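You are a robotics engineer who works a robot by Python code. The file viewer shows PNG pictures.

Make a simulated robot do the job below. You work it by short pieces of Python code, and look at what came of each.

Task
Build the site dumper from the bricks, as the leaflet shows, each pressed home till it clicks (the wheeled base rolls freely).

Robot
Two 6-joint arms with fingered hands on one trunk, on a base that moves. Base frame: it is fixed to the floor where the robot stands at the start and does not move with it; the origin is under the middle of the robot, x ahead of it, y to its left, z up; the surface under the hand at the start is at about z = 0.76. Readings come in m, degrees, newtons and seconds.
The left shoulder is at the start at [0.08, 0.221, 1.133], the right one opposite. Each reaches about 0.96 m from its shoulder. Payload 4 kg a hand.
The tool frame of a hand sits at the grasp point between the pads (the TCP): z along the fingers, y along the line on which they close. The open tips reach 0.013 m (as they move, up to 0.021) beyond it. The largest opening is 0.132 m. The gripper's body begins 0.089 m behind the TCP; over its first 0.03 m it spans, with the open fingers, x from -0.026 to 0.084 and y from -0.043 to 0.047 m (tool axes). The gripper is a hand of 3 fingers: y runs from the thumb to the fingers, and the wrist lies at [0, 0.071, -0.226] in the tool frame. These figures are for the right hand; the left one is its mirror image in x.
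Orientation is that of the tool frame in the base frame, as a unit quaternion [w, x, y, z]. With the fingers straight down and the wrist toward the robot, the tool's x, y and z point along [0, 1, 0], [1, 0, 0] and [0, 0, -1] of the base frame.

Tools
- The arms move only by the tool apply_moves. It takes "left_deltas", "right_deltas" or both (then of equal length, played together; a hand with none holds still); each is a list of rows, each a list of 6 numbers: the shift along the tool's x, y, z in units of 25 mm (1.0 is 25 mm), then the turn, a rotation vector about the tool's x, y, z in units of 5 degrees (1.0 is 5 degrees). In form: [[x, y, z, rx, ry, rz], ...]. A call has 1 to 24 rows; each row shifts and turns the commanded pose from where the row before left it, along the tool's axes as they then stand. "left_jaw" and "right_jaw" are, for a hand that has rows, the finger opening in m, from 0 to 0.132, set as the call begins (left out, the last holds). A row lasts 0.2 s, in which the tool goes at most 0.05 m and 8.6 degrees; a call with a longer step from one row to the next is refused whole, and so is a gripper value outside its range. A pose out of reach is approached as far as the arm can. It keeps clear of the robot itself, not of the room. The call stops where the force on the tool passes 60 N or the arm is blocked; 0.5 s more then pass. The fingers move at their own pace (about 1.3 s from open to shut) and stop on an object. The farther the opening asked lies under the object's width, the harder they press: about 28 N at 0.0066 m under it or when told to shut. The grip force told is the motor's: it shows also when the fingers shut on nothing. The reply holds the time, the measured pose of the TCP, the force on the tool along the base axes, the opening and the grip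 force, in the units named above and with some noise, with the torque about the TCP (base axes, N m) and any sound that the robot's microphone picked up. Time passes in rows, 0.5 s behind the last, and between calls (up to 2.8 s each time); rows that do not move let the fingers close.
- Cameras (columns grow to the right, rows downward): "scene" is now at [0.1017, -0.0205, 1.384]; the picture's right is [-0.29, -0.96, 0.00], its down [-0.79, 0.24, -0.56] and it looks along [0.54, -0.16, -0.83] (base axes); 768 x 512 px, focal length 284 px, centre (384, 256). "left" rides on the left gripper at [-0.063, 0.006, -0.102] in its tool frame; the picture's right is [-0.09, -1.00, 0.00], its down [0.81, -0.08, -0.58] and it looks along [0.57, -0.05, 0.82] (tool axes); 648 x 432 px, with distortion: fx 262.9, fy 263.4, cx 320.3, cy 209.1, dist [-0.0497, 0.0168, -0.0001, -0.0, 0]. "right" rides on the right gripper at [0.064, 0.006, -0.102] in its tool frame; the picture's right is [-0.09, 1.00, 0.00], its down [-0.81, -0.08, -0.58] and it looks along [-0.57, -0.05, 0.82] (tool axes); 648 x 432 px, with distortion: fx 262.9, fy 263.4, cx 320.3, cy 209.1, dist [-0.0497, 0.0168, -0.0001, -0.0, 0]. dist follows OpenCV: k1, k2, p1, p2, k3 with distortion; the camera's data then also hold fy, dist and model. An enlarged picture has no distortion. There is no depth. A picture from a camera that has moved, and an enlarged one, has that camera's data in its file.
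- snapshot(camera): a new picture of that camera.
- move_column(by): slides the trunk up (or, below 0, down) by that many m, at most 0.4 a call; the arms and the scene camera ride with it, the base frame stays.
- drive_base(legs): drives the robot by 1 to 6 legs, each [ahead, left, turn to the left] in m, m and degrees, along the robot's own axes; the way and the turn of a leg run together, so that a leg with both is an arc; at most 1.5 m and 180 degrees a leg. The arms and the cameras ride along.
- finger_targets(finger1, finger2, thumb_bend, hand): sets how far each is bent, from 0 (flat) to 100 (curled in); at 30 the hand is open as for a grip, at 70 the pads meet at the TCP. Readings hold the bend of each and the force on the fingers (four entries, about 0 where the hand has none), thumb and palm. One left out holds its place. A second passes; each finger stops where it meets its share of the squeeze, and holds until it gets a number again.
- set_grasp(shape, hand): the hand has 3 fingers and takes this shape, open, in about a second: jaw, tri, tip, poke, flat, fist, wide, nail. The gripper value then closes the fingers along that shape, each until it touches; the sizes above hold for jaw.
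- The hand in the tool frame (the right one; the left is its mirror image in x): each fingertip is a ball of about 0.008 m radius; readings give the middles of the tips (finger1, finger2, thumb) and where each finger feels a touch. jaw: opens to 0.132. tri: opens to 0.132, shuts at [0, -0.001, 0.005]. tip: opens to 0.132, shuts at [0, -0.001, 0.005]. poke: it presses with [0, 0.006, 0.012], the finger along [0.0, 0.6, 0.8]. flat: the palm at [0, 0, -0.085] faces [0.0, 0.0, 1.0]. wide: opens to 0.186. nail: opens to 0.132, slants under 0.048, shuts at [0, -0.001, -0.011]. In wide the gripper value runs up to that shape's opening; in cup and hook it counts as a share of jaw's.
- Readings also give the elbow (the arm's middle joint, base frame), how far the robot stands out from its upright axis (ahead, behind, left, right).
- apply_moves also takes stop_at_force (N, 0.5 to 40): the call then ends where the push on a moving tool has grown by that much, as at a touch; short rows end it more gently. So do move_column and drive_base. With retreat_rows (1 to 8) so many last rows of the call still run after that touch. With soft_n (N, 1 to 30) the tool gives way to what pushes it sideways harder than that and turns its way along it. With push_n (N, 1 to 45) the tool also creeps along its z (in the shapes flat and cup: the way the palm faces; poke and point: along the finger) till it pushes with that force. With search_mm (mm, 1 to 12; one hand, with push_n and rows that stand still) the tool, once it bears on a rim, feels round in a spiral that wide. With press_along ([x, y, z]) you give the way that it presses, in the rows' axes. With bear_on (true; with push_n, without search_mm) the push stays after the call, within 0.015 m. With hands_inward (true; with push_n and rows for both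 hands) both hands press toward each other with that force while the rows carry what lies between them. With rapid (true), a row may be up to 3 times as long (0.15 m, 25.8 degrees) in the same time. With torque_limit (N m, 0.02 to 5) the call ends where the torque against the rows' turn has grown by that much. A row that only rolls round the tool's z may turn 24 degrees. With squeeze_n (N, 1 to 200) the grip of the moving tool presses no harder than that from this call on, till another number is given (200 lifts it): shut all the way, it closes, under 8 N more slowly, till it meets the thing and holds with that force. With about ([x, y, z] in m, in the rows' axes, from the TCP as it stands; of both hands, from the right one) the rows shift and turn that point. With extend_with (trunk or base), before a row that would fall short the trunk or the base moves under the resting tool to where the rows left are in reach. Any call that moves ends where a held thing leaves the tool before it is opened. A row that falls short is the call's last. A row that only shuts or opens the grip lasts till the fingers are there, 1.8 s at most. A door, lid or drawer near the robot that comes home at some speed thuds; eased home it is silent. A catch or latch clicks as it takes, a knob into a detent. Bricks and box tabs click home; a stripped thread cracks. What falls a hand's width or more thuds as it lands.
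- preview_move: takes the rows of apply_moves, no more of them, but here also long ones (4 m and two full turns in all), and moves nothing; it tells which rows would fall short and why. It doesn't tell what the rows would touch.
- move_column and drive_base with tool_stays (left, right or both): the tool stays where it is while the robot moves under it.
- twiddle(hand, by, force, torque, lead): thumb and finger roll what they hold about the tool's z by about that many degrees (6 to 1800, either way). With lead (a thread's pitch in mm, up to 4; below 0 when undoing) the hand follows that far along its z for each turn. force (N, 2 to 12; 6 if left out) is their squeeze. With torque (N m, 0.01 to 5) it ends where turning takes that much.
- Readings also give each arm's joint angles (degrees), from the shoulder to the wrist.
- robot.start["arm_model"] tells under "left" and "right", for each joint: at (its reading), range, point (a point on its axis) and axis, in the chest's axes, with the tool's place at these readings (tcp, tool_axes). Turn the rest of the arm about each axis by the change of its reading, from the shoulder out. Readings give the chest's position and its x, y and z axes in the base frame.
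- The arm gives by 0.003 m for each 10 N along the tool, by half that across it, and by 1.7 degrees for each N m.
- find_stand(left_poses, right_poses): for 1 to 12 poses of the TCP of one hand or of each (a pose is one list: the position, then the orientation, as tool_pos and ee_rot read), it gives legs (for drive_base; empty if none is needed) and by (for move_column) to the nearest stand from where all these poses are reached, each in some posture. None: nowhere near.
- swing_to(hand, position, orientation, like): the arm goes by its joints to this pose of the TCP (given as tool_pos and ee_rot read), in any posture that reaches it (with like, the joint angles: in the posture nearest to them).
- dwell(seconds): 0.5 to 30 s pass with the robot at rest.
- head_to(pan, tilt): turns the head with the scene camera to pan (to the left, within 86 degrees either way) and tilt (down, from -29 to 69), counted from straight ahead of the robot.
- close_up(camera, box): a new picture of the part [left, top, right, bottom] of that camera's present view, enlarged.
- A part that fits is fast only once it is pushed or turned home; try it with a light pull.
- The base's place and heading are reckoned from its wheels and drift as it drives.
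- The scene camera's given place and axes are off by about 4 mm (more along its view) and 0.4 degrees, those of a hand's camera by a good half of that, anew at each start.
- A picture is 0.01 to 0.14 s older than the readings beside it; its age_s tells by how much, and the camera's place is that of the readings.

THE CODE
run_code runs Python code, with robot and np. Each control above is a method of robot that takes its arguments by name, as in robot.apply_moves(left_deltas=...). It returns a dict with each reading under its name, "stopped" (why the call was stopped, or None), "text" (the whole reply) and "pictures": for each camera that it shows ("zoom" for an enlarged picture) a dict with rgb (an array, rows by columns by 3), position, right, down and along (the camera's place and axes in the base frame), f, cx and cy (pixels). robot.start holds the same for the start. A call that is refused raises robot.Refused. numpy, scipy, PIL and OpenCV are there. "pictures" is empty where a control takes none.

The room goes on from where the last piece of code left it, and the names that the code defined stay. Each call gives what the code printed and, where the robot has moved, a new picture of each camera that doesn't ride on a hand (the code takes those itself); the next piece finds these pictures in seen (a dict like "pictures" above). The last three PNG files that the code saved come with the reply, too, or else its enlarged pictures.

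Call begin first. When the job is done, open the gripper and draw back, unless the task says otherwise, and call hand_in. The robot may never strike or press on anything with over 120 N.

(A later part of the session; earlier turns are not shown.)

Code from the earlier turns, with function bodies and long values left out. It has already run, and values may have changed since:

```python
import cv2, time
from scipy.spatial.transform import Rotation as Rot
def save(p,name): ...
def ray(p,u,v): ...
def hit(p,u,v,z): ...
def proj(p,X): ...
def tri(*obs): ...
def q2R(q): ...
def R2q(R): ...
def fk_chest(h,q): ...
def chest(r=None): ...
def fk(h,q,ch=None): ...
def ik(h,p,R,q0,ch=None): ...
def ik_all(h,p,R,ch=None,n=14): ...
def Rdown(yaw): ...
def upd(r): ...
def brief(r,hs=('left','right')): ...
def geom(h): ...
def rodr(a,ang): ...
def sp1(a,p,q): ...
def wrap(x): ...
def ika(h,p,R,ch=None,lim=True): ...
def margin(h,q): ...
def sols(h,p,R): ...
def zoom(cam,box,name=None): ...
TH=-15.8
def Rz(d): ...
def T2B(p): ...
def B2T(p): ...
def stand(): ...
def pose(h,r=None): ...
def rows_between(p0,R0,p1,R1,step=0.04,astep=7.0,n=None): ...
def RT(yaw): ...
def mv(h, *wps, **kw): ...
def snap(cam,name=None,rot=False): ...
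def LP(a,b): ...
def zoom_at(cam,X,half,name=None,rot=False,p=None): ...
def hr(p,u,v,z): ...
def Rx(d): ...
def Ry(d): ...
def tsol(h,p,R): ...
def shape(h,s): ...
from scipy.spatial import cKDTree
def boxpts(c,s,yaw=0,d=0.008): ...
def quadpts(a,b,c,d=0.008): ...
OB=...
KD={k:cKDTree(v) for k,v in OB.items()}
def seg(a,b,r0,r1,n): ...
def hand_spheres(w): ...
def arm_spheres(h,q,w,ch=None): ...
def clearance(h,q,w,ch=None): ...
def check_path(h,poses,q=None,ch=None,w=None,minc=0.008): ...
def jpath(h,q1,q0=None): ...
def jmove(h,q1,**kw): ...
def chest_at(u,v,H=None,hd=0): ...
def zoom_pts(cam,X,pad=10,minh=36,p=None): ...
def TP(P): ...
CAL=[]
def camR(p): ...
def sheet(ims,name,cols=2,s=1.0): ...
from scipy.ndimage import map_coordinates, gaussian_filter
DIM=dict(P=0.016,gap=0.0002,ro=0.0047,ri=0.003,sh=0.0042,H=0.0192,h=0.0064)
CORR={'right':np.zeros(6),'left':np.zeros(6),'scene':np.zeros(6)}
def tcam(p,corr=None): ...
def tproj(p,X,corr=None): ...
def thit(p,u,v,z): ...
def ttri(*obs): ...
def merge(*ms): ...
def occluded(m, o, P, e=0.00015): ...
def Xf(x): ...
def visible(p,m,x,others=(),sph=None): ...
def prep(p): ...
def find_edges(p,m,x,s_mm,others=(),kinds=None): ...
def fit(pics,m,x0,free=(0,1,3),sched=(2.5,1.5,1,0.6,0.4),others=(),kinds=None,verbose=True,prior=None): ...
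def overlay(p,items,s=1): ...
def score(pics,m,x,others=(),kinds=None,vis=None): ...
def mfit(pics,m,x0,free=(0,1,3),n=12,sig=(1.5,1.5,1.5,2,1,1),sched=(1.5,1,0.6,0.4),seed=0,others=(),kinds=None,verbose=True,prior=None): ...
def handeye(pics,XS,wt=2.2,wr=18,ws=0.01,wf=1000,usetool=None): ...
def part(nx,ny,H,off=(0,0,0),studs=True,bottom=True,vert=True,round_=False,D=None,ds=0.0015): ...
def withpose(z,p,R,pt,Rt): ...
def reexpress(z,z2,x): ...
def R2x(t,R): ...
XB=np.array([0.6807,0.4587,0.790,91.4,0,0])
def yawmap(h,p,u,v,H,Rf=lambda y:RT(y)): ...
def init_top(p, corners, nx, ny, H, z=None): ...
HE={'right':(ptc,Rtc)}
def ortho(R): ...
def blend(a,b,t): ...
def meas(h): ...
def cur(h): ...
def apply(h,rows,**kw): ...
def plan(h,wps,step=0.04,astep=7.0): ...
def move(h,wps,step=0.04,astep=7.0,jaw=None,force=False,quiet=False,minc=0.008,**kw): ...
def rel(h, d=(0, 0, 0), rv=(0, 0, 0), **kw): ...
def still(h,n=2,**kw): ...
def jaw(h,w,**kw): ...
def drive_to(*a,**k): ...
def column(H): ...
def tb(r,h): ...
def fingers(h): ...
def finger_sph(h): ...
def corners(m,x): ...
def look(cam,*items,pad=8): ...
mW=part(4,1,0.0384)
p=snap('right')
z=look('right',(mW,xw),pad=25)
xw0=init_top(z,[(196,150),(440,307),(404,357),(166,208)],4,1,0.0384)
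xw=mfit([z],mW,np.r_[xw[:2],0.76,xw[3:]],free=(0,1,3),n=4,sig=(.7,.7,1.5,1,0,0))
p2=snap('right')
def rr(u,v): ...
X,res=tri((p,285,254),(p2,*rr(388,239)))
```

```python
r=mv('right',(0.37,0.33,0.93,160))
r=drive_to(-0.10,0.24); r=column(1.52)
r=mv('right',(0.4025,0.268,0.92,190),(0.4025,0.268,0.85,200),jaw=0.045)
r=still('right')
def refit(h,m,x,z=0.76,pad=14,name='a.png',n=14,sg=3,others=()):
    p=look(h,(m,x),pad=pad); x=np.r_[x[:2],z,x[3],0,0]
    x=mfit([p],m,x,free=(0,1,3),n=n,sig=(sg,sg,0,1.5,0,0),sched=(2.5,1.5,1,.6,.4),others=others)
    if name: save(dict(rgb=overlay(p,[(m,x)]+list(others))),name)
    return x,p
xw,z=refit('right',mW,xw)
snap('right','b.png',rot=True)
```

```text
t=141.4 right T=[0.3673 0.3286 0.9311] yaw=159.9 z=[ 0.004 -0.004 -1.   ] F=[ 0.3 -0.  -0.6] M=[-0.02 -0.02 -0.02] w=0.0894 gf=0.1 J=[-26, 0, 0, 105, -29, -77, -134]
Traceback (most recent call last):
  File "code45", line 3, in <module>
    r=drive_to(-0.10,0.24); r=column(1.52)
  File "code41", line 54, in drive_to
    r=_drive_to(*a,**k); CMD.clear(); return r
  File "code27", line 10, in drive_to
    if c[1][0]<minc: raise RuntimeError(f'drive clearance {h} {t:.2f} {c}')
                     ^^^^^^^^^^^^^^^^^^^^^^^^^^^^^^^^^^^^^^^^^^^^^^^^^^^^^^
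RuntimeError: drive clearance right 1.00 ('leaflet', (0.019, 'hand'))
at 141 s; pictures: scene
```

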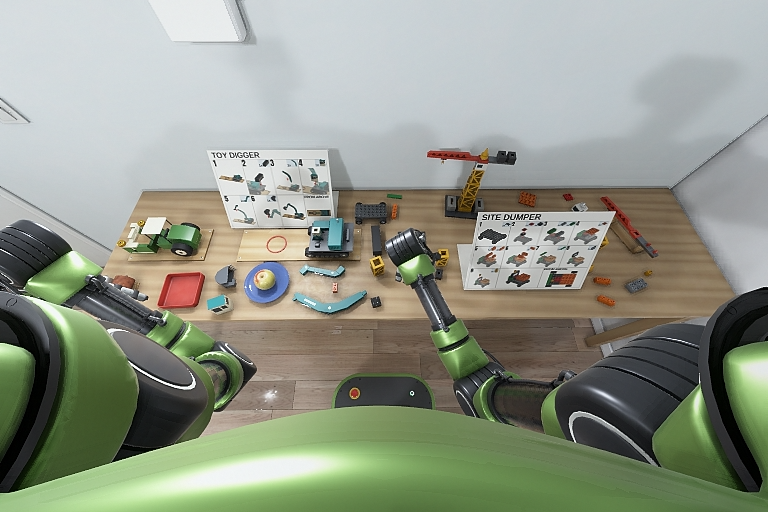

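```python
r=column(1.52)
r=mv('right',(0.36,0.40,0.97,170))
r=drive_to(-0.10,0.24)
r=mv('right',(0.4025,0.275,0.92,190),(0.4025,0.268,0.85,200),jaw=0.045)
r=still('right')
def refit(h,m,x,z=0.76,pad=14,name='a.png',n=14,sg=3,others=()):
    p=look(h,(m,x),pad=pad); x=np.r_[x[:2],z,x[3],0,0]
    x=mfit([p],m,x,free=(0,1,3),n=n,sig=(sg,sg,0,1.5,0,0),sched=(2.5,1.5,1,.6,.4),others=others)
    if name: save(dict(rgb=overlay(p,[(m,x)]+list(others))),name)
    return x,p
xw,z=refit('right',mW,xw)
snap('right','b.png',rot=True)
```

```text
chest 1.5181 None
t=143.6 right T=[0.3607 0.3981 0.9676] yaw=170.2 z=[-0.003  0.003 -1.   ] F=[-0.3  0.2 -0.4] M=[-0.03 -0.03  0.03] w=0.0894 gf=0.0 J=[-34, 3, 0, 102, -28, -75, -135]
stand (array([-0.1055,  0.2437]), 0.5) None
t=146.9 right T=[0.4021 0.2655 0.8509] yaw=199.8 z=[ 0.002  0.004 -1.   ] F=[ 0.7  0.9 -0.1] M=[-0.01  0.01  0.02] w=0.045 gf=0.0 J=[-31, 7, 0, 77, -11, -45, -163]
mfit [0.4031 0.2718 0.76  ] [110.14   0.     0.  ] score 0.527
at 148 s; pictures: scene, a.png, b.png
```

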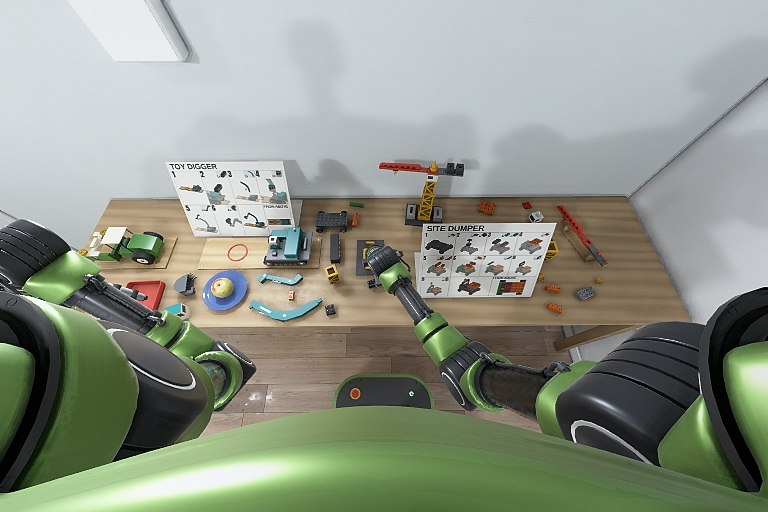

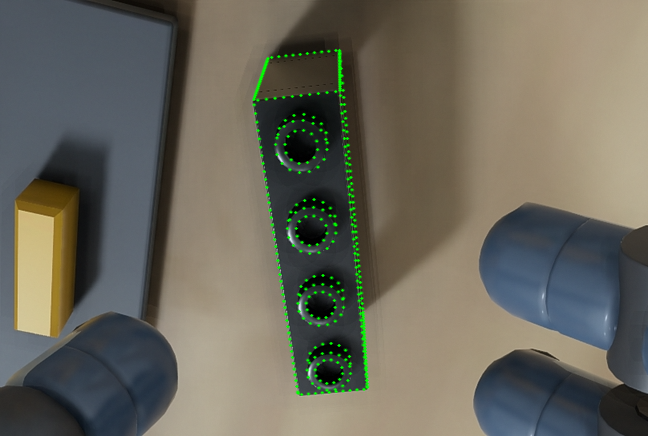

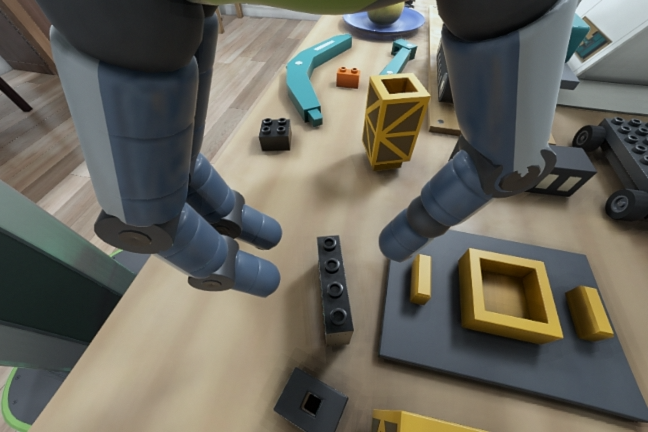

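```python
def inhand(h,p,x):
    # pose of a part (fitted in picture p) in the tool frame, through the camera only
    o,Rc=tcam(p); t,R=Xf(x); c=CORR[h]; Rt=HE[h][1]@Rot.from_rotvec(c[3:]).as_matrix(); pt=HE[h][0]+HE[h][1]@c[:3]
    return pt+Rt@Rc.T@(t-o), Rt@Rc.T@R
def fromhand(h,p,G):
    o,Rc=tcam(p); c=CORR[h]; Rt=HE[h][1]@Rot.from_rotvec(c[3:]).as_matrix(); pt=HE[h][0]+HE[h][1]@c[:3]
    return R2x(o+Rc@Rt.T@(G[0]-pt),Rc@Rt.T@G[1])
r=mv('right',(xw[0],xw[1],0.825,200.1),jaw=0.036)
r=mv('right',(xw[0],xw[1],0.800,200.1),step=0.005,stop_at_force=3)
r=still('right')
xw,z=refit('right',mW,xw,sg=1,n=6)
G=inhand('right',z,xw); print('in hand',G[0])
r=jaw('right',0.0,squeeze_n=12); r=still('right'); tb(r,'right'); fingers('right')
z=look('right',(mW,xw),pad=14); x2=mfit([z],mW,xw,free=range(6),n=6,sig=(1,1,.5,1,1,1)); G=inhand('right',z,x2); print('in hand',G[0])
save(dict(rgb=overlay(z,[(mW,x2)])),'b.png')
```

```text
t=148.8 right T=[0.4014 0.271  0.8247] yaw=199.9 z=[-0.002  0.005 -1.   ] F=[ 1.2 -0.4 -1.1] M=[ 0.02  0.06 -0.01] w=0.0317 gf=0.1 J=[-32, 8, 0, 71, -12, -40, -161]
t=150.4 right T=[0.4024 0.2699 0.8002] yaw=199.9 z=[ 0.001  0.006 -1.   ] F=[-0.1  0.1 -0.7] M=[0.   0.02 0.04] w=0.0352 gf=0.1 J=[-32, 10, 0, 65, -13, -36, -160]
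mfit [0.4021 0.2722 0.76  ] [110.22   0.     0.  ] score 0.515
in hand [-0.0006 -0.0004  0.0416]
t=153.0 right T=[0.4024 0.2697 0.8001] yaw=200.1 z=[ 0.001  0.006 -1.   ] F=[ 1.  -0.9  0.6] M=[-0.03 -0.02  0.02] w=0.0114 gf=12.0 J=[-32, 10, 0, 65, -13, -36, -160]
  tips [[0.0121, 0.0141, 0.0053], [-0.012, 0.014, 0.0052], [-0.0002, -0.014, 0.0027]] forces [5.9, 6.0, 0.0, 0.1, 11.8, 0.0] touch [[0.0121, 0.0087, 0.0043], [-0.0127, 0.0082, 0.0046], [0.0002, -0.0072, 0.0036]]
mfit [0.403  0.2727 0.7605] [110.2    1.68  -3.95] score 0.526
in hand [-0.0009 -0.0015  0.0412]
at 153 s; pictures: scene, a.png, b.png
```

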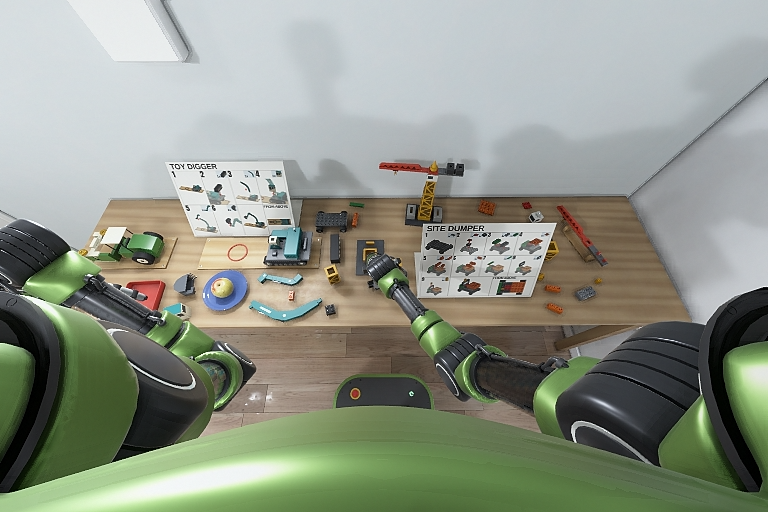

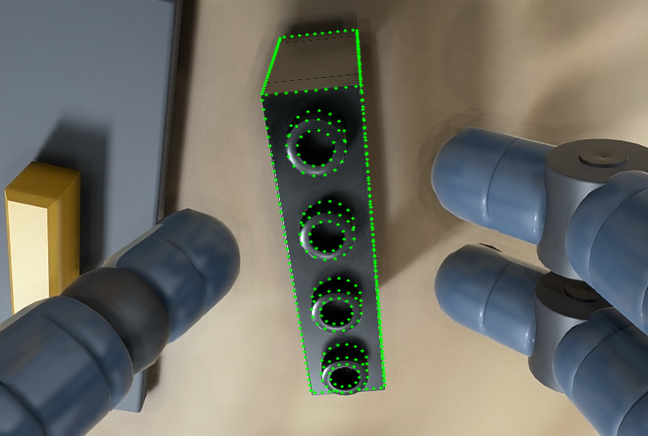

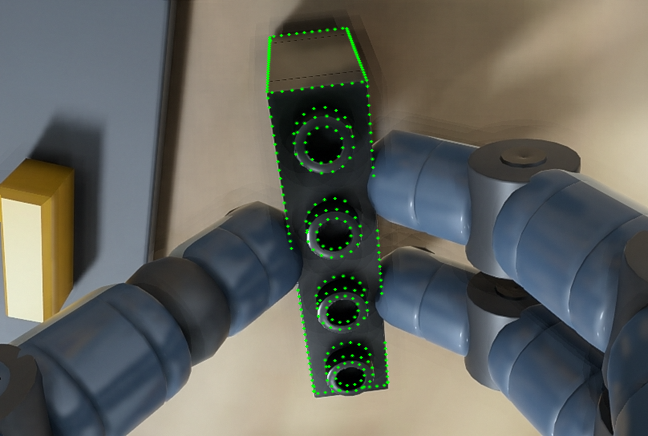

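```python
DIM.update(sh=0.0045); m22=part(2,2,0.0192); mW=part(4,1,0.0384); mb=part(8,4,0.0064,off=(0,0,-0.0064))
def tool_for(G,x):
    t,R=Xf(x); Rt=R@G[1].T; return T2B(t-Rt@G[0]),Rz(TH)@Rt
def held(h,m,G,name='a.png',n=6,sig=(.7,.7,.7,1,1.5,1.5),others=(),pad=10):
    p=snap(h); p['cam']=h; x=fromhand(h,p,G); z=look(h,(m,x),*others,pad=pad); x=fromhand(h,z,G)
    x=mfit([z],m,x,free=range(6),n=n,sig=sig); G2=inhand(h,z,x); print(' in hand',G2[0],'up',np.round(G2[1][:,2],3),'X',np.round(G2[1][:,0],3))
    if name: save(dict(rgb=overlay(z,[(m,x)])),name)
    return G2,x,z
r=rel('right',(0,0,0.03),step=0.01); r=rel('right',(-0.02,0,0.05))
G,x,z=held('right',mW,G)
tp,tR=tool_for(G,(0.305,0.03,0.76,60))
r=move('right',[(T2B((0.31,0.2,0.87)),RT(175)),(tp+[0,0,0.05],tR),(tp+[0,0,0.01],tR)])
r=still('right'); G,x,z=held('right',mW,G,'b.png')
```

```text
t=154.3 right T=[0.402  0.2691 0.8301] yaw=199.9 z=[-0.002  0.005 -1.   ] F=[-0.1 -0.  -0.7] M=[ 0.03 -0.01  0.  ] w=0.0114 gf=11.9 J=[-32, 8, 0, 72, -12, -41, -162]
t=155.4 right T=[0.3832 0.2687 0.8811] yaw=200.1 z=[ 0.001  0.006 -1.   ] F=[1.3 0.4 0.4] M=[-0.01  0.02  0.  ] w=0.0116 gf=12.0 J=[-33, 4, 0, 86, -11, -51, -163]
mfit [0.3833 0.2714 0.8392] [110.69   2.1   -3.06] score 0.589
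 in hand [-0.0013 -0.0013  0.0405] up [ 0.014  0.061 -0.998] X [-1.     0.007 -0.014]
t=158.1 right T=[0.3054 0.0279 0.8094] yaw=149.5 z=[-0.065  0.018 -0.998] F=[ 0.5  0.5 -0.4] M=[-0.01  0.03 -0.02] w=0.0115 gf=11.7 J=[-8, -13, 0, 92, -29, -53, -130]
mfit [0.3049 0.0293 0.768 ] [60.15  0.25  0.77] score 0.549
 in hand [-0.0016 -0.001   0.0408] up [ 0.017  0.047 -0.999] X [-1.     0.01  -0.016]
at 159 s; pictures: scene, a.png, b.png
```

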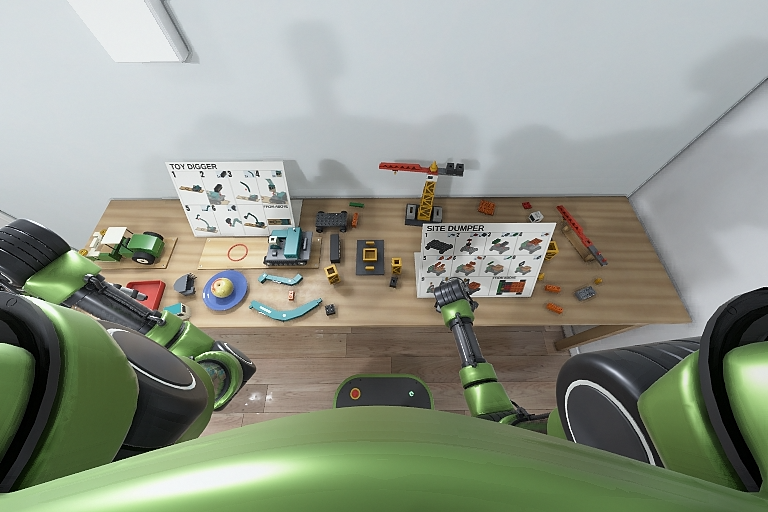

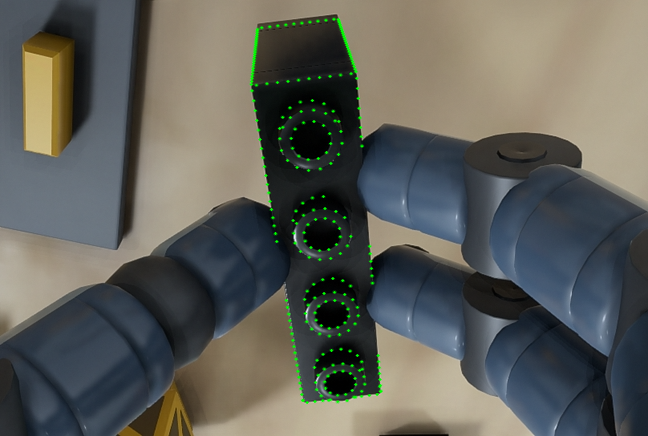

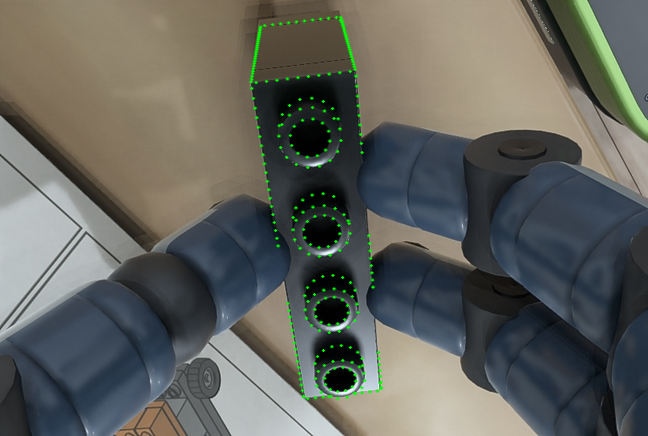

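```python
r=rel('right',(0,0,-0.014),step=0.0015,stop_at_force=2)
r=jaw('right',0.036); r=still('right',1)
r=rel('right',(0,0,0.04),step=0.015)
r=still('right')
xw,z=refit('right',mW,np.array([0.305,0.029,0.76,60,0,0]),sg=1.5,n=8)
for H in (0.0384,0.0394,0.0404):
    m=part(4,1,H); mfit([z],m,xw-[0,0,H-0.0384,0,0,0],free=(0,1,2,3),n=6,sig=(.5,.5,1,.5,0,0))
```

```text
t=161.0 right T=[0.3058 0.0281 0.7992] yaw=149.6 z=[-0.062  0.015 -0.998] F=[ 0.3 -0.1  1.2] M=[ 0.02 -0.03 -0.03] w=0.0115 gf=12.0 J=[-8, -12, 0, 89, -29, -51, -128] >> stopped in row 10 (right hand): the force on the tool changed by as much as was asked; the commanded pose now lies on the row's line, as far along as the tool got
t=163.9 right T=[0.3056 0.0271 0.8382] yaw=149.6 z=[-0.062  0.015 -0.998] F=[-0.2 -0.1 -0.3] M=[-0.02  0.06  0.  ] w=0.0353 gf=0.1 J=[-7, -14, 0, 97, -27, -57, -132]
mfit [0.3048 0.029  0.76  ] [60.  0.  0.] score 0.514
mfit [0.3053 0.0296 0.7581] [60.18  0.    0.  ] score 0.552
mfit [0.3053 0.0297 0.757 ] [60.17  0.    0.  ] score 0.551
mfit [0.3053 0.0297 0.7559] [60.16  0.    0.  ] score 0.548
at 165 s; pictures: scene, a.png
```

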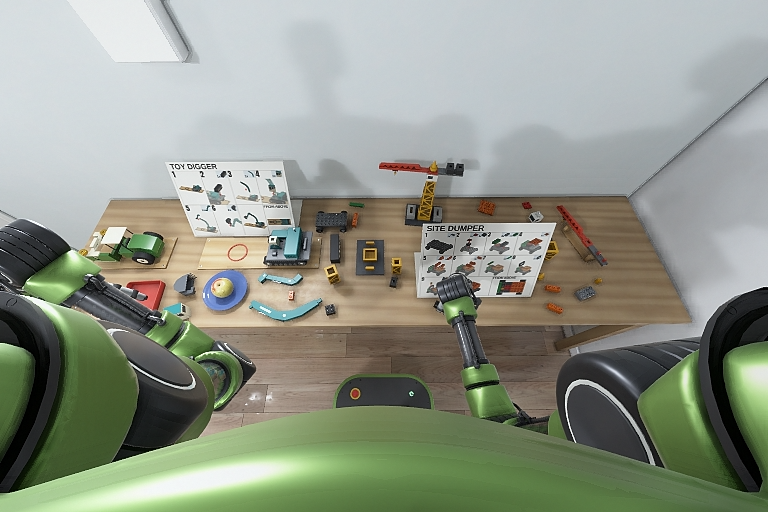

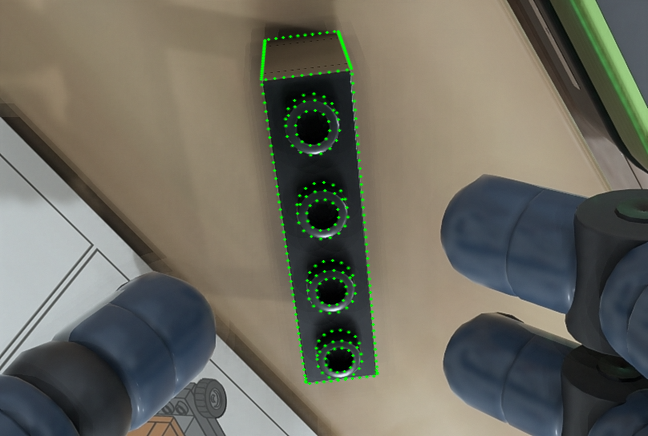

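```python
def addob(k,P): OB[k]=P; KD[k]=cKDTree(P)
def delob(k): OB.pop(k,None); KD.pop(k,None)
addob('window',boxpts((.305,.029,.781),(.064,.016,.043),60))
a=thit(CAL[0],1139/2,216/2,0.76); print('block far foot',a,thit(CAL[0],1140/2,385/2,0.76))
for zz_ in (0.785,0.79,0.795,0.8): print(zz_,thit(CAL[0],601,140,zz_),thit(CAL[0],599,233,zz_))
r=mv('right',(0.29,0.03,0.90,150),(0.33,0.15,1.0,160),(0.38,0.2,1.08,165))
r=drive_to(-0.10,0.44); r=drive_to(0.03,0.44); r=column(1.42)
r=mv('right',(0.60,0.44,0.93,175),(0.681,0.462,0.86,181.4),jaw=0.085)
r=still('right')
XB,z=refit('right',mb,XB,z=0.7905,n=10)
XB=mfit([z],mb,XB,free=(0,1,2,3),n=6,sig=(.7,.7,1,.3,0,0)); save(dict(rgb=overlay(z,[(mb,XB)])),'a.png')
snap('right','b.png',rot=True)
```

```text
block far foot [0.6074 0.4204 0.76  ] [0.6046 0.4534 0.76  ]
0.785 [0.6044 0.4234 0.785 ] [0.6013 0.458  0.785 ]
0.79 [0.6062 0.4213 0.79  ] [0.6032 0.455  0.79  ]
0.795 [0.6081 0.4193 0.795 ] [0.6052 0.4519 0.795 ]
0.8 [0.61   0.4172 0.8   ] [0.6071 0.4489 0.8   ]
t=167.7 right T=[0.3812 0.2002 1.0806] yaw=164.9 z=[ 0.003  0.    -1.   ] F=[0.  0.2 0.2] M=[ 0.01 -0.02 -0.02] w=0.0353 gf=0.2 J=[-30, 6, 0, 117, -28, -93, -143]
stand (array([-0.1014,  0.4435]), 0.7000000000000011) None
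stand (array([0.025 , 0.4446]), 0.7000000000000011) None
chest 1.4214 None
t=176.2 right T=[0.6833 0.4635 0.8614] yaw=181.5 z=[-0.006  0.002 -1.   ] F=[-0.  -1.  -0.2] M=[ 0.02  0.04 -0.01] w=0.0853 gf=0.0 J=[-25, 29, 0, 63, -18, -56, -151]
mfit [0.6794 0.4614 0.7905] [91.34  0.    0.  ] score 0.383
mfit [0.6798 0.463  0.7915] [91.94  0.    0.  ] score 0.501
at 177 s; pictures: scene, a.png, b.png
```

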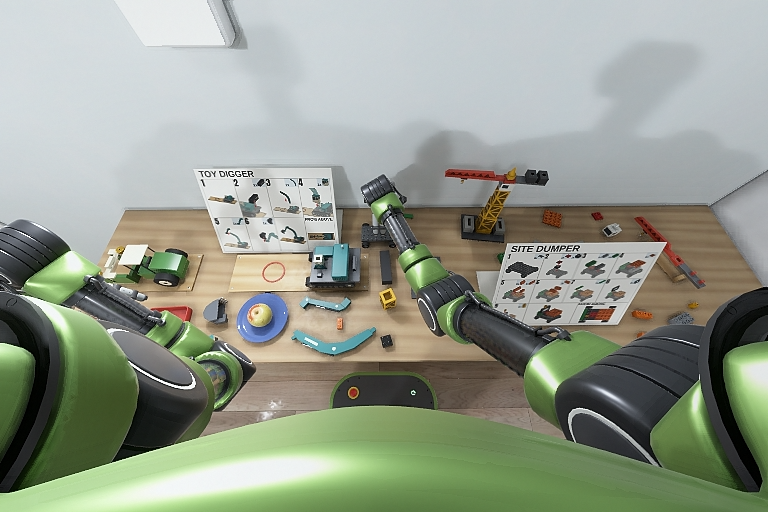

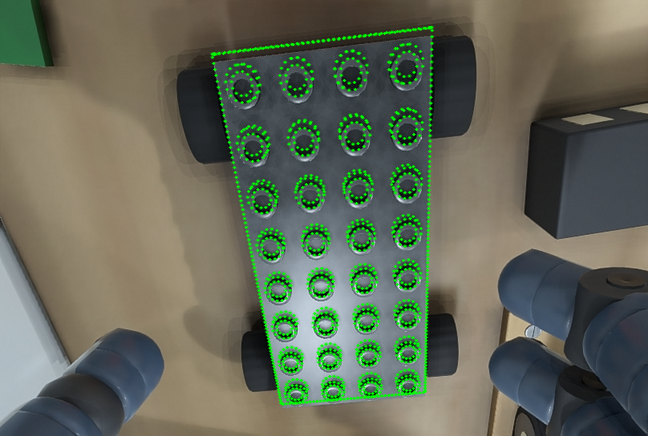

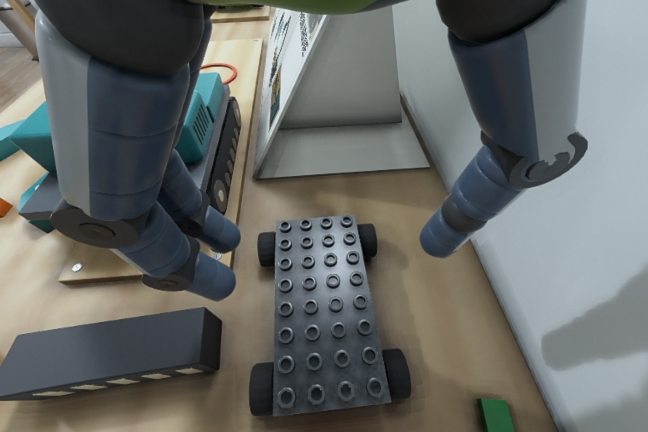

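```python
from scipy.ndimage import maximum_filter
def shift_peaks(p,m,x,rng_mm=8,K=4,others=()):
    if 'gx' not in p:
        g=[gaussian_filter(c,0.9) for c in prep(p)]; p['gx']=np.stack([np.gradient(c,axis=1) for c in g],-1).astype(np.float32); p['gy']=np.stack([np.gradient(c,axis=0) for c in g],-1).astype(np.float32)
    t,R=Xf(x); v=np.where(visible(p,m,x,others))[0]
    if len(v)>500: v=v[np.random.RandomState(0).choice(len(v),500,replace=False)]
    W=m['P'][v]@R.T+t; uv=tproj(p,W); tg=tproj(p,W+1e-4*m['T'][v]@R.T)-uv; tg/=np.linalg.norm(tg,axis=1)[:,None]+1e-12; n=np.stack([-tg[:,1],tg[:,0]],1)
    o,Rc=tcam(p); c=W.mean(0); ppm=p['f']/((c-o)@Rc[:,2])/1000; s=int(rng_mm*ppm); st=1 if s<25 else 2; k=np.arange(-s,s+1,st); H,Wd=p['rgb'].shape[:2]
    S=np.zeros((len(k),len(k)),np.float32)
    for (a,b),(nx,ny) in zip(np.round(uv).astype(int),n):
        xs=np.clip(a+k,0,Wd-1); ys=np.clip(b+k,0,H-1); ix=np.ix_(ys,xs)
        S+=np.sqrt(np.minimum(np.linalg.norm(p['gx'][ix]*nx+p['gy'][ix]*ny,axis=-1)*1.4,0.4))
    pk=np.argwhere((S==maximum_filter(S,5))); pk=sorted(pk,key=lambda ij:-S[ij[0],ij[1]])[:K]; c2=tproj(p,c)[0]; out=[]
    for i,j in pk:
        d=thit(p,c2[0]+k[j],c2[1]+k[i],c[2])-c; out.append((S[i,j]/len(v),np.r_[x[:3]+d,x[3:]]))
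    return out
def gfit(pics,m,x0,free=(0,1,2,3),rng=8,dyaw=(0,),dz=(0,),others=(),K=5,verbose=True,prior=None):
    x0=np.r_[np.array(x0,float),np.zeros(6-len(x0))]; C=[]
    for a in dyaw:
        for b in dz: C+=shift_peaks(pics[0],m,x0+[0,0,b,a,0,0],rng,4,others)
    C=sorted(C,key=lambda c:-c[0])[:K]; best=None
    for s0_,x in C:
        x=fit(pics,m,x,free,(1.2,.8,.5,.35),others,None,False,prior); s=score(pics,m,x,others)
        if best is None or s>best[0]: best=(s,x)
    x=mfit(pics,m,best[1],free,n=5,sig=(.4,.4,.8,.5,.8,.8),sched=(.8,.5,.35),others=others,verbose=verbose,prior=prior)
    return x
t0=time.time(); XB=gfit([z],mb,XB,dyaw=(-.7,0,.7),dz=(-.002,0,.002)); print(time.time()-t0)
save(dict(rgb=overlay(z,[(mb,XB)])),'a.png')
def refit(h,m,x,pad=14,name='a.png',rng=8,dyaw=(-3,0,3),others=(),free=(0,1,2,3)):
    p=look(h,(m,x),pad=pad); x=gfit([p],m,x,free,rng,dyaw,others=others)
    if name: save(dict(rgb=overlay(p,[(m,x)]+list(others))),name)
    return x,p
addob('cw',boxpts((.555,.433,.775),(.104,.035,.03),5))
r=mv('right',(XB[0],XB[1],0.82,XB[3]+90),jaw=0.08)
r=mv('right',(XB[0],XB[1],0.789,XB[3]+90),step=0.005,stop_at_force=3,minc=0.003)
r=still('right'); snap('right','b.png',rot=True)
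```

```text
mfit [0.6798 0.4648 0.7919] [91.96  0.    0.  ] score 0.570
4.575314998626709
t=177.8 right T=[0.6826 0.4645 0.8207] yaw=182.0 z=[ 0.003  0.    -1.   ] F=[ 1.   0.2 -0.2] M=[0.03 0.01 0.  ] w=0.0792 gf=0.1 J=[-25, 30, 0, 56, -20, -49, -148]
t=179.8 right T=[0.6802 0.4641 0.7896] yaw=182.0 z=[ 0.007  0.002 -1.   ] F=[-0.6  0.6  0. ] M=[ 0.02 -0.03  0.01] w=0.0798 gf=0.0 J=[-25, 31, 0, 48, -22, -43, -145]
at 180 s; pictures: scene, a.png, b.png
```

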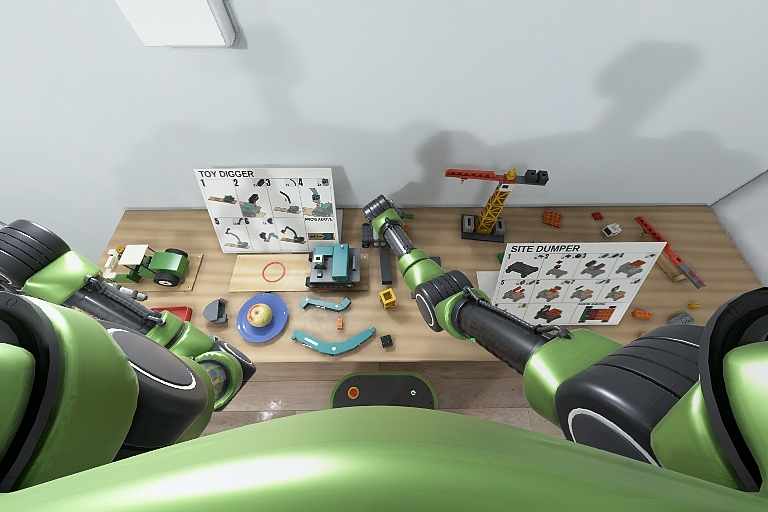

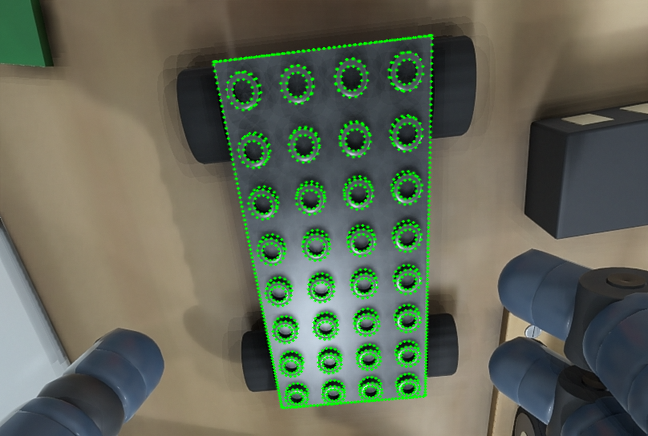

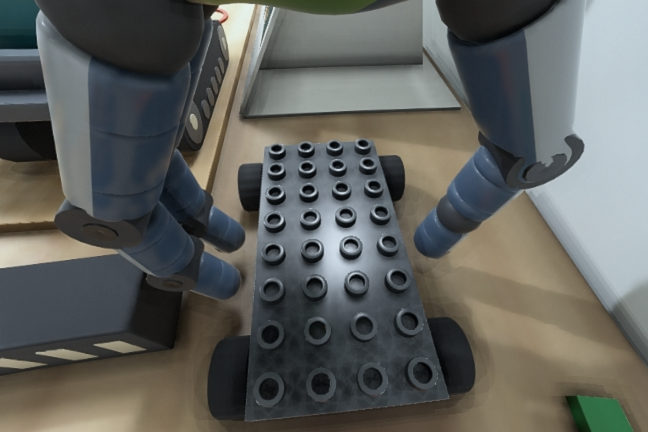

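```python
r=jaw('right',0.0,squeeze_n=15); r=still('right'); tb(r,'right'); fingers('right')
r=rel('right',(0,0,0.02),step=0.007); r=still('right',3); tb(r,'right'); print(r.get('right_mean force'))
z=look('right',(mb,XB+[0,0,0.02,0,0,0])); x=gfit([z],mb,XB+[0,0,0.02,0,0,0],free=range(6)); G=inhand('right',z,x); print(G)
save(dict(rgb=overlay(z,[(mb,x)])),'a.png')
```

```text
t=182.6 right T=[0.6801 0.464  0.7894] yaw=182.0 z=[ 0.004  0.002 -1.   ] F=[-0.3  0.3  0.1] M=[-0.02  0.04  0.02] w=0.0584 gf=14.9 J=[-25, 31, 0, 48, -22, -43, -145]
  tips [[0.0118, 0.0375, 0.006], [-0.0119, 0.0376, 0.0049], [0.0002, -0.0381, 0.0036]] forces [7.2, 7.1, 0.0, 0.0, 14.6, 0.1] touch [[0.0123, 0.0322, 0.0052], [-0.0111, 0.0316, 0.005], [0.0001, -0.0307, 0.004]]
t=183.7 right T=[0.6782 0.4637 0.8109] yaw=182.0 z=[ 0.007  0.002 -1.   ] F=[ 0.6 -0.2 -0.8] M=[-0.01 -0.   -0.01] w=0.0584 gf=15.0 J=[-25, 29, 0, 55, -20, -48, -148]
t=184.4 right T=[0.6781 0.4636 0.8109] yaw=182.0 z=[ 0.007  0.002 -1.   ] F=[-0.2 -0.1 -1.7] M=[-0.04  0.01 -0.01] w=0.0584 gf=15.0 J=[-25, 29, 0, 55, -20, -48, -148]
[-0.15, -0.03, -0.48]
mfit [0.6757 0.4637 0.8136] [91.91  0.15 -0.67] score 0.584
(array([ 0.    ,  0.001 , -0.0034]), array([[-1.    , -0.0031,  0.0018],
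       [-0.0031,  1.    ,  0.0068],
       [-0.0018,  0.0068, -1.    ]]))
at 184 s; pictures: scene, a.png
```

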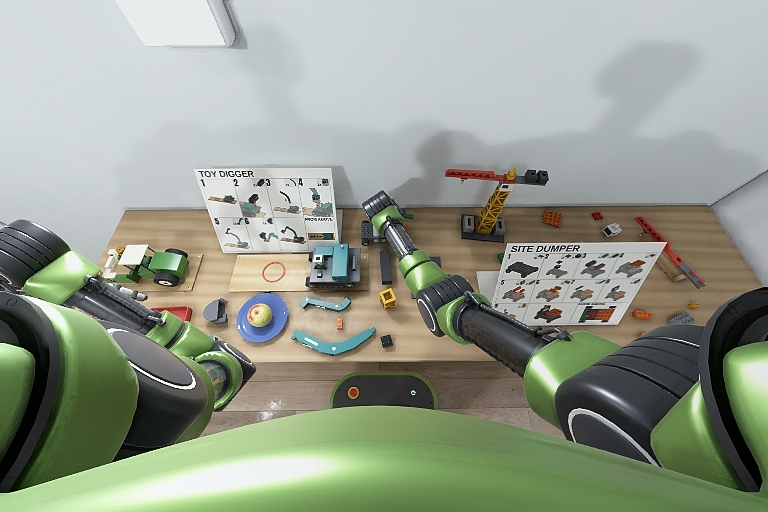

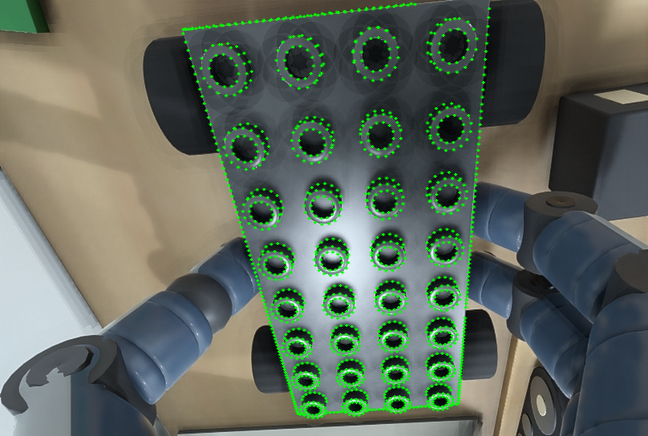

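```python
r=mv('right',(0.678,0.464,0.90,182),(0.60,0.44,0.94,180),step=0.025)
r=column(1.50); r=drive_to(-0.10,0.44); r=drive_to(-0.10,0.33)
r=mv('right',(0.365,0.305,0.92,180),(0.365,0.305,0.86,180),step=0.025)
snap('right','a.png',rot=True)
zoom('scene',[330,230,470,330],'b.png')
```

```text
t=186.6 right T=[0.6014 0.4409 0.9416] yaw=179.9 z=[ 0.  0. -1.] F=[-0.7  0.1  0. ] M=[ 0.02 -0.    0.01] w=0.0584 gf=14.8 J=[-27, 17, 0, 96, -18, -76, -154]
chest 1.4971 None
stand (array([-0.1006,  0.4397]), 0.9000000000000004) None
stand (array([-0.099 ,  0.3291]), 0.0) None
t=195.2 right T=[0.3643 0.3041 0.8598] yaw=180.1 z=[-0.001 -0.002 -1.   ] F=[ 0.8 -0.1 -0.7] M=[ 0.02 -0.03 -0.01] w=0.0581 gf=15.2 J=[-32, -1, 0, 92, -24, -58, -141]
at 195 s; pictures: scene, a.png, b.png
```

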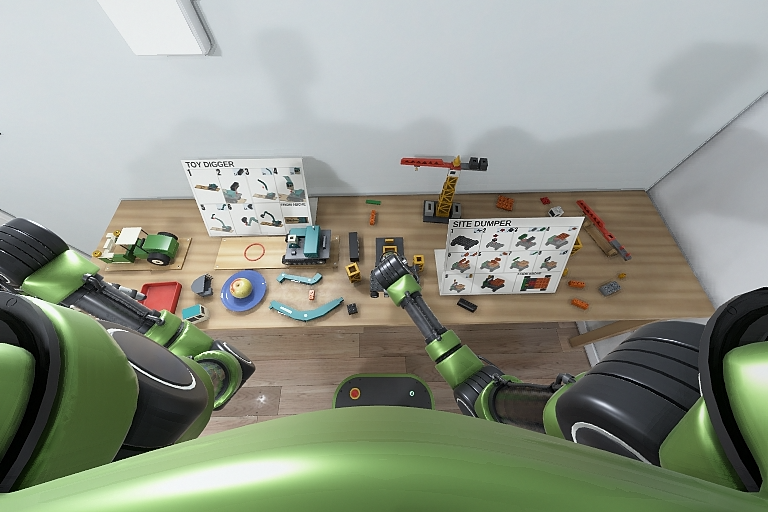

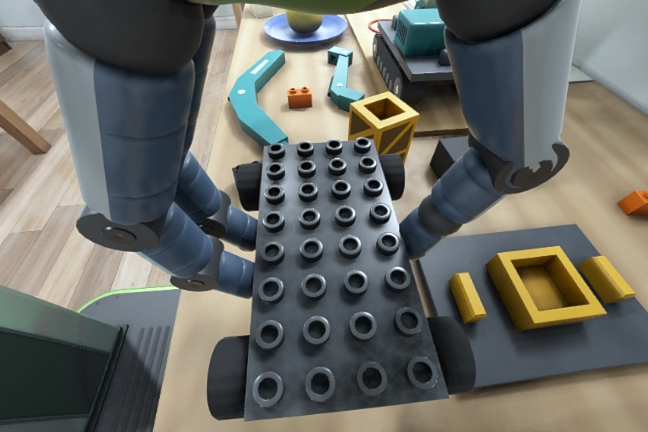

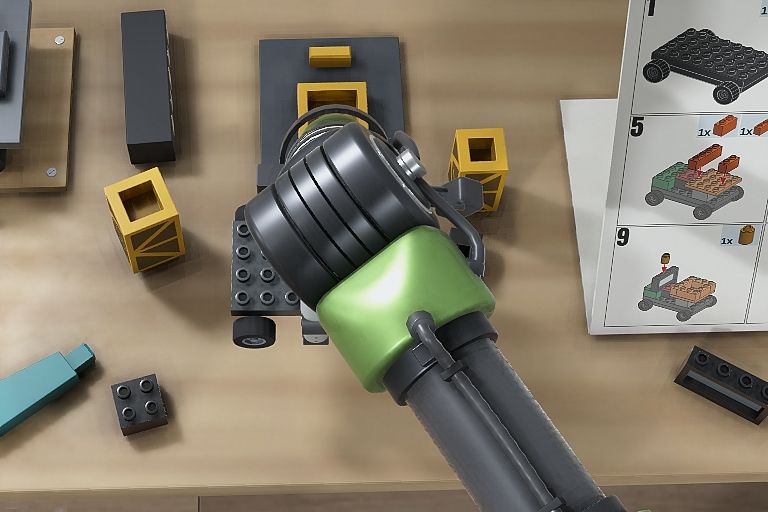

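```python
r=mv('right',(0.365,0.312,0.80,180),step=0.02)
r=rel('right',(0,0,-0.018),step=0.0015,stop_at_force=2.5)
r=jaw('right',0.082); r=still('right',1)
r=rel('right',(0,0,0.07),step=0.015)
r=rel('right',(0,-0.02,0),jaw=0.11); r=still('right')
XB,z=refit('right',mb,np.array([0.365,0.312,0.791,270,0,0]),dyaw=(-1,0,1))
```

```text
t=196.4 right T=[0.3655 0.3097 0.8019] yaw=180.1 z=[-0.003 -0.    -1.   ] F=[-0.3  0.3 -1.5] M=[0.01 0.03 0.01] w=0.0581 gf=14.8 J=[-33, 1, 0, 79, -28, -49, -135]
t=199.1 right T=[0.3664 0.3103 0.7894] yaw=180.1 z=[ 0.  0. -1.] F=[-0.6 -0.3  0.2] M=[-0.03 -0.04  0.04] w=0.058 gf=14.8 J=[-33, 2, 0, 77, -29, -47, -133] >> stopped in row 11 (right hand): the force on the tool changed by as much as was asked; the commanded pose now lies on the row's line, as far along as the tool got
t=202.3 right T=[0.3648 0.3096 0.8602] yaw=180.1 z=[-0.001 -0.002 -1.   ] F=[ 0.4  0.5 -0.2] M=[ 0.04 -0.03 -0.02] w=0.0817 gf=0.0 J=[-33, -1, 0, 91, -24, -58, -140]
t=203.1 right T=[0.3652 0.2912 0.8602] yaw=180.1 z=[-0.002  0.001 -1.   ] F=[-0.5  0.7  0.5] M=[ 0.03 -0.    0.  ] w=0.1099 gf=0.1 J=[-31, -2, 0, 93, -23, -57, -143]
mfit [0.3647 0.3116 0.7929] [270.06   0.     0.  ] score 0.598
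at 204 s; pictures: scene, a.png
```

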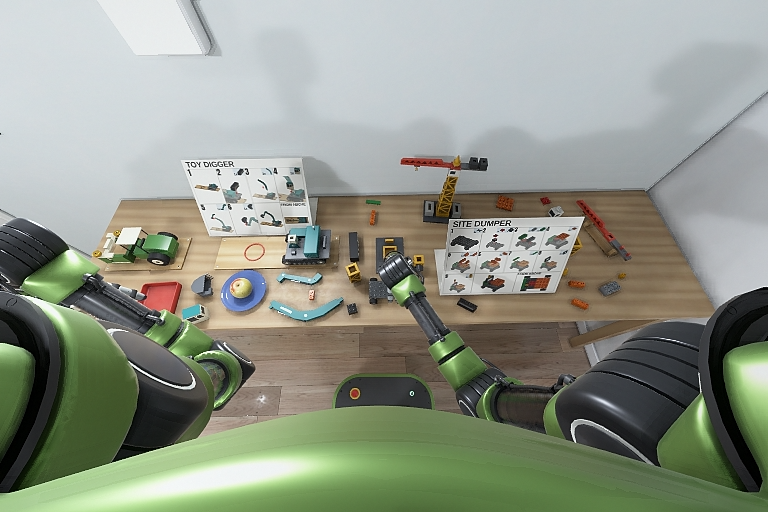

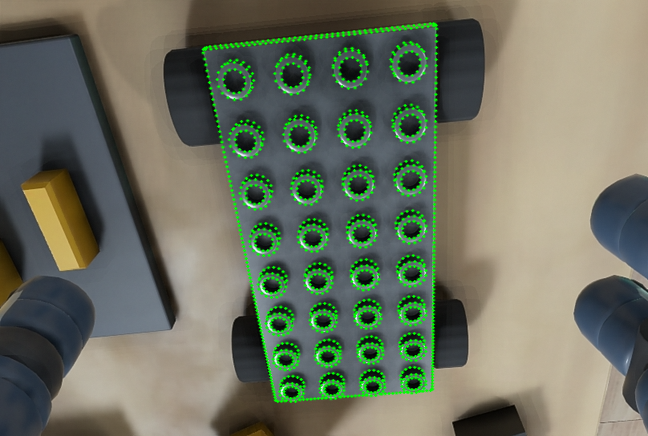

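```python
ZT=0.7595
def grasp_pose(x,yaw,zc,width,dx=0,ty=0,tilt=None):
    # zc: height of the fingertip balls' middles over the part's underside
    tilt=np.degrees(0.002/(width+0.016)) if tilt is None else tilt
    R=RT(yaw)@Ry(ty)@Rx(-tilt); c=T2B((x[0],x[1],ZT+zc))+RT(yaw)[:,0]*dx
    return c-R@np.array([0,0,0.0043]),R
xk=np.array([0.2991,0.433,ZT,16,0,0])
gp,gR=grasp_pose(xk,196,0.016,0.032)
r=move('right',[(T2B((0.33,0.38,0.88)),RT(190)),(gp+[0,0,0.05],gR)],jaw=0.05); r=still('right')
xk,z=refit('right',m22,xk); snap('right','b.png',rot=True)
```

```text
t=205.7 right T=[0.3009 0.434  0.827 ] yaw=195.6 z=[-0.039 -0.008 -0.999] F=[0.7 0.6 1.3] M=[-0.03 -0.05 -0.02] w=0.049 gf=0.1 J=[-50, 5, 0, 80, -25, -54, -137]
mfit [0.2996 0.434  0.7585] [16.27  0.    0.  ] score 0.515
at 206 s; pictures: scene, a.png, b.png
```

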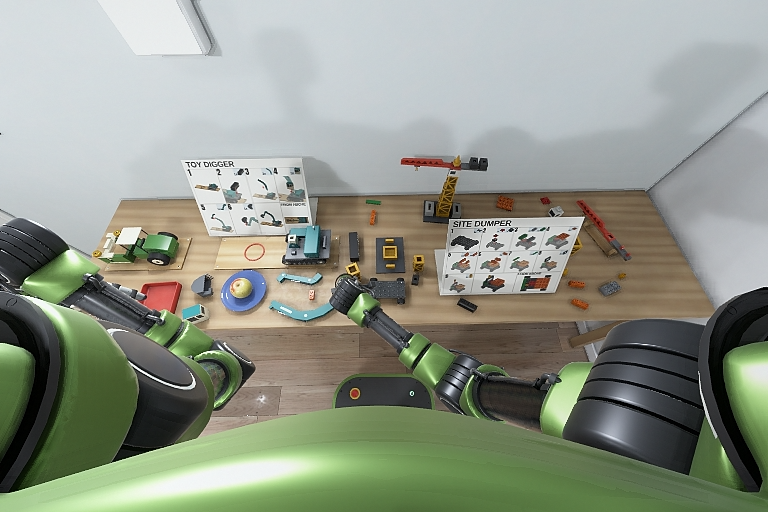

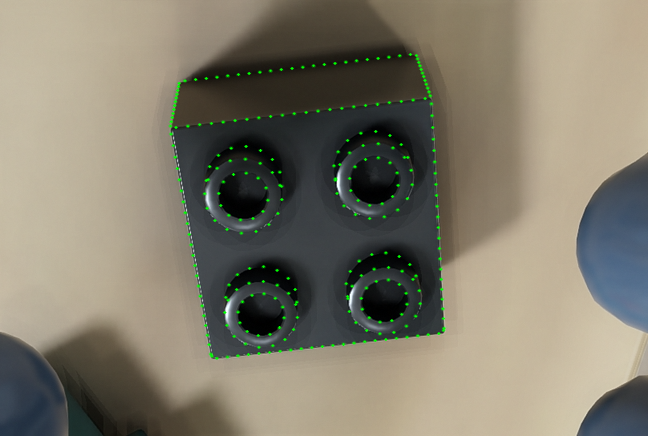

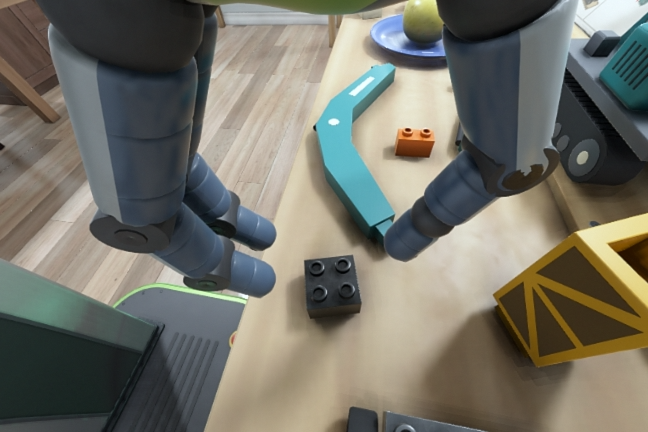

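```python
def tool_by_cam(h,p):
    o,Rc=tcam(p); c=CORR[h]; Rt=HE[h][1]@Rot.from_rotvec(c[3:]).as_matrix(); pt=HE[h][0]+HE[h][1]@c[:3]; R=Rc@Rt.T
    return o-R@pt,R   # table frame
def pick(h,m,x,dyaw,zc,width,dx=0,ty=0,sq=20,extra=0.014,minc=0.004,lift=0.03,tilt=None,zt=None):
    gp,gR=grasp_pose(x,x[3]+dyaw,zc,width,dx,ty,tilt)
    r=move(h,[(gp+[0,0,0.022],gR)],jaw=width+extra,minc=minc,quiet=True,step=0.02); r=still(h)
    x,z=refit(h,m,x,rng=4,dyaw=(0,))
    gp,gR=grasp_pose(x,x[3]+dyaw,zc,width,dx,ty,tilt); tp,tR=tool_by_cam(h,z); d=B2T(gp)-tp; p,R=cur(h)
    tgt=np.r_[(p+T2B(d))[:2],gp[2]]
    r=move(h,[(tgt+[0,0,0.012],gR),(tgt,gR)],step=0.004,stop_at_force=3,minc=minc)
    if r['stopped']: return None
    r=jaw(h,0.0,squeeze_n=sq); r=still(h); tb(r,h); fingers(h)
    z=look(h,(m,x)); x=mfit([z],m,x,free=range(6),n=6,sig=(1,1,.5,1,1,1),verbose=False); G=inhand(h,z,x)
    r=rel(h,(0,0,lift),step=0.008,minc=minc); r=still(h,1)
    G,x,z=held(h,m,G,'b.png'); return G
G=pick('right',m22,xk,180,0.016,0.032)
```

```text
mfit [0.299  0.4353 0.7597] [16.14  0.    0.  ] score 0.514
t=209.5 right T=[0.3009 0.4346 0.7802] yaw=196.1 z=[-0.039 -0.008 -0.999] F=[-0.2 -0.6  0.5] M=[-0.05  0.02  0.02] w=0.0453 gf=0.2 J=[-50, 7, 0, 69, -28, -47, -132]
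t=211.5 right T=[0.3009 0.4344 0.7801] yaw=196.1 z=[-0.038 -0.011 -0.999] F=[0.5 0.5 0.2] M=[-0.01  0.03  0.02] w=0.0268 gf=20.2 J=[-50, 7, 0, 69, -28, -47, -132]
  tips [[0.0118, 0.0202, 0.0061], [-0.0112, 0.0199, 0.0056], [0.0001, -0.0222, 0.0028]] forces [10.1, 10.1, 0.0, 0.1, 20.1, 0.0] touch [[0.0111, 0.0152, 0.0055], [-0.012, 0.0149, 0.0046], [0.0003, -0.0159, 0.0043]]
t=212.8 right T=[0.299  0.4307 0.8085] yaw=196.1 z=[-0.039 -0.008 -0.999] F=[-0.1  0.3  0.2] M=[ 0.03  0.01 -0.02] w=0.0268 gf=19.9 J=[-50, 5, 0, 77, -25, -51, -136]
mfit [0.2986 0.433  0.7893] [16.56  0.94 -0.74] score 0.540
 in hand [-0.0009 -0.0009  0.0199] up [ 0.009  0.057 -0.998] X [-0.003 -0.998 -0.057]
at 213 s; pictures: scene, a.png, b.png
```

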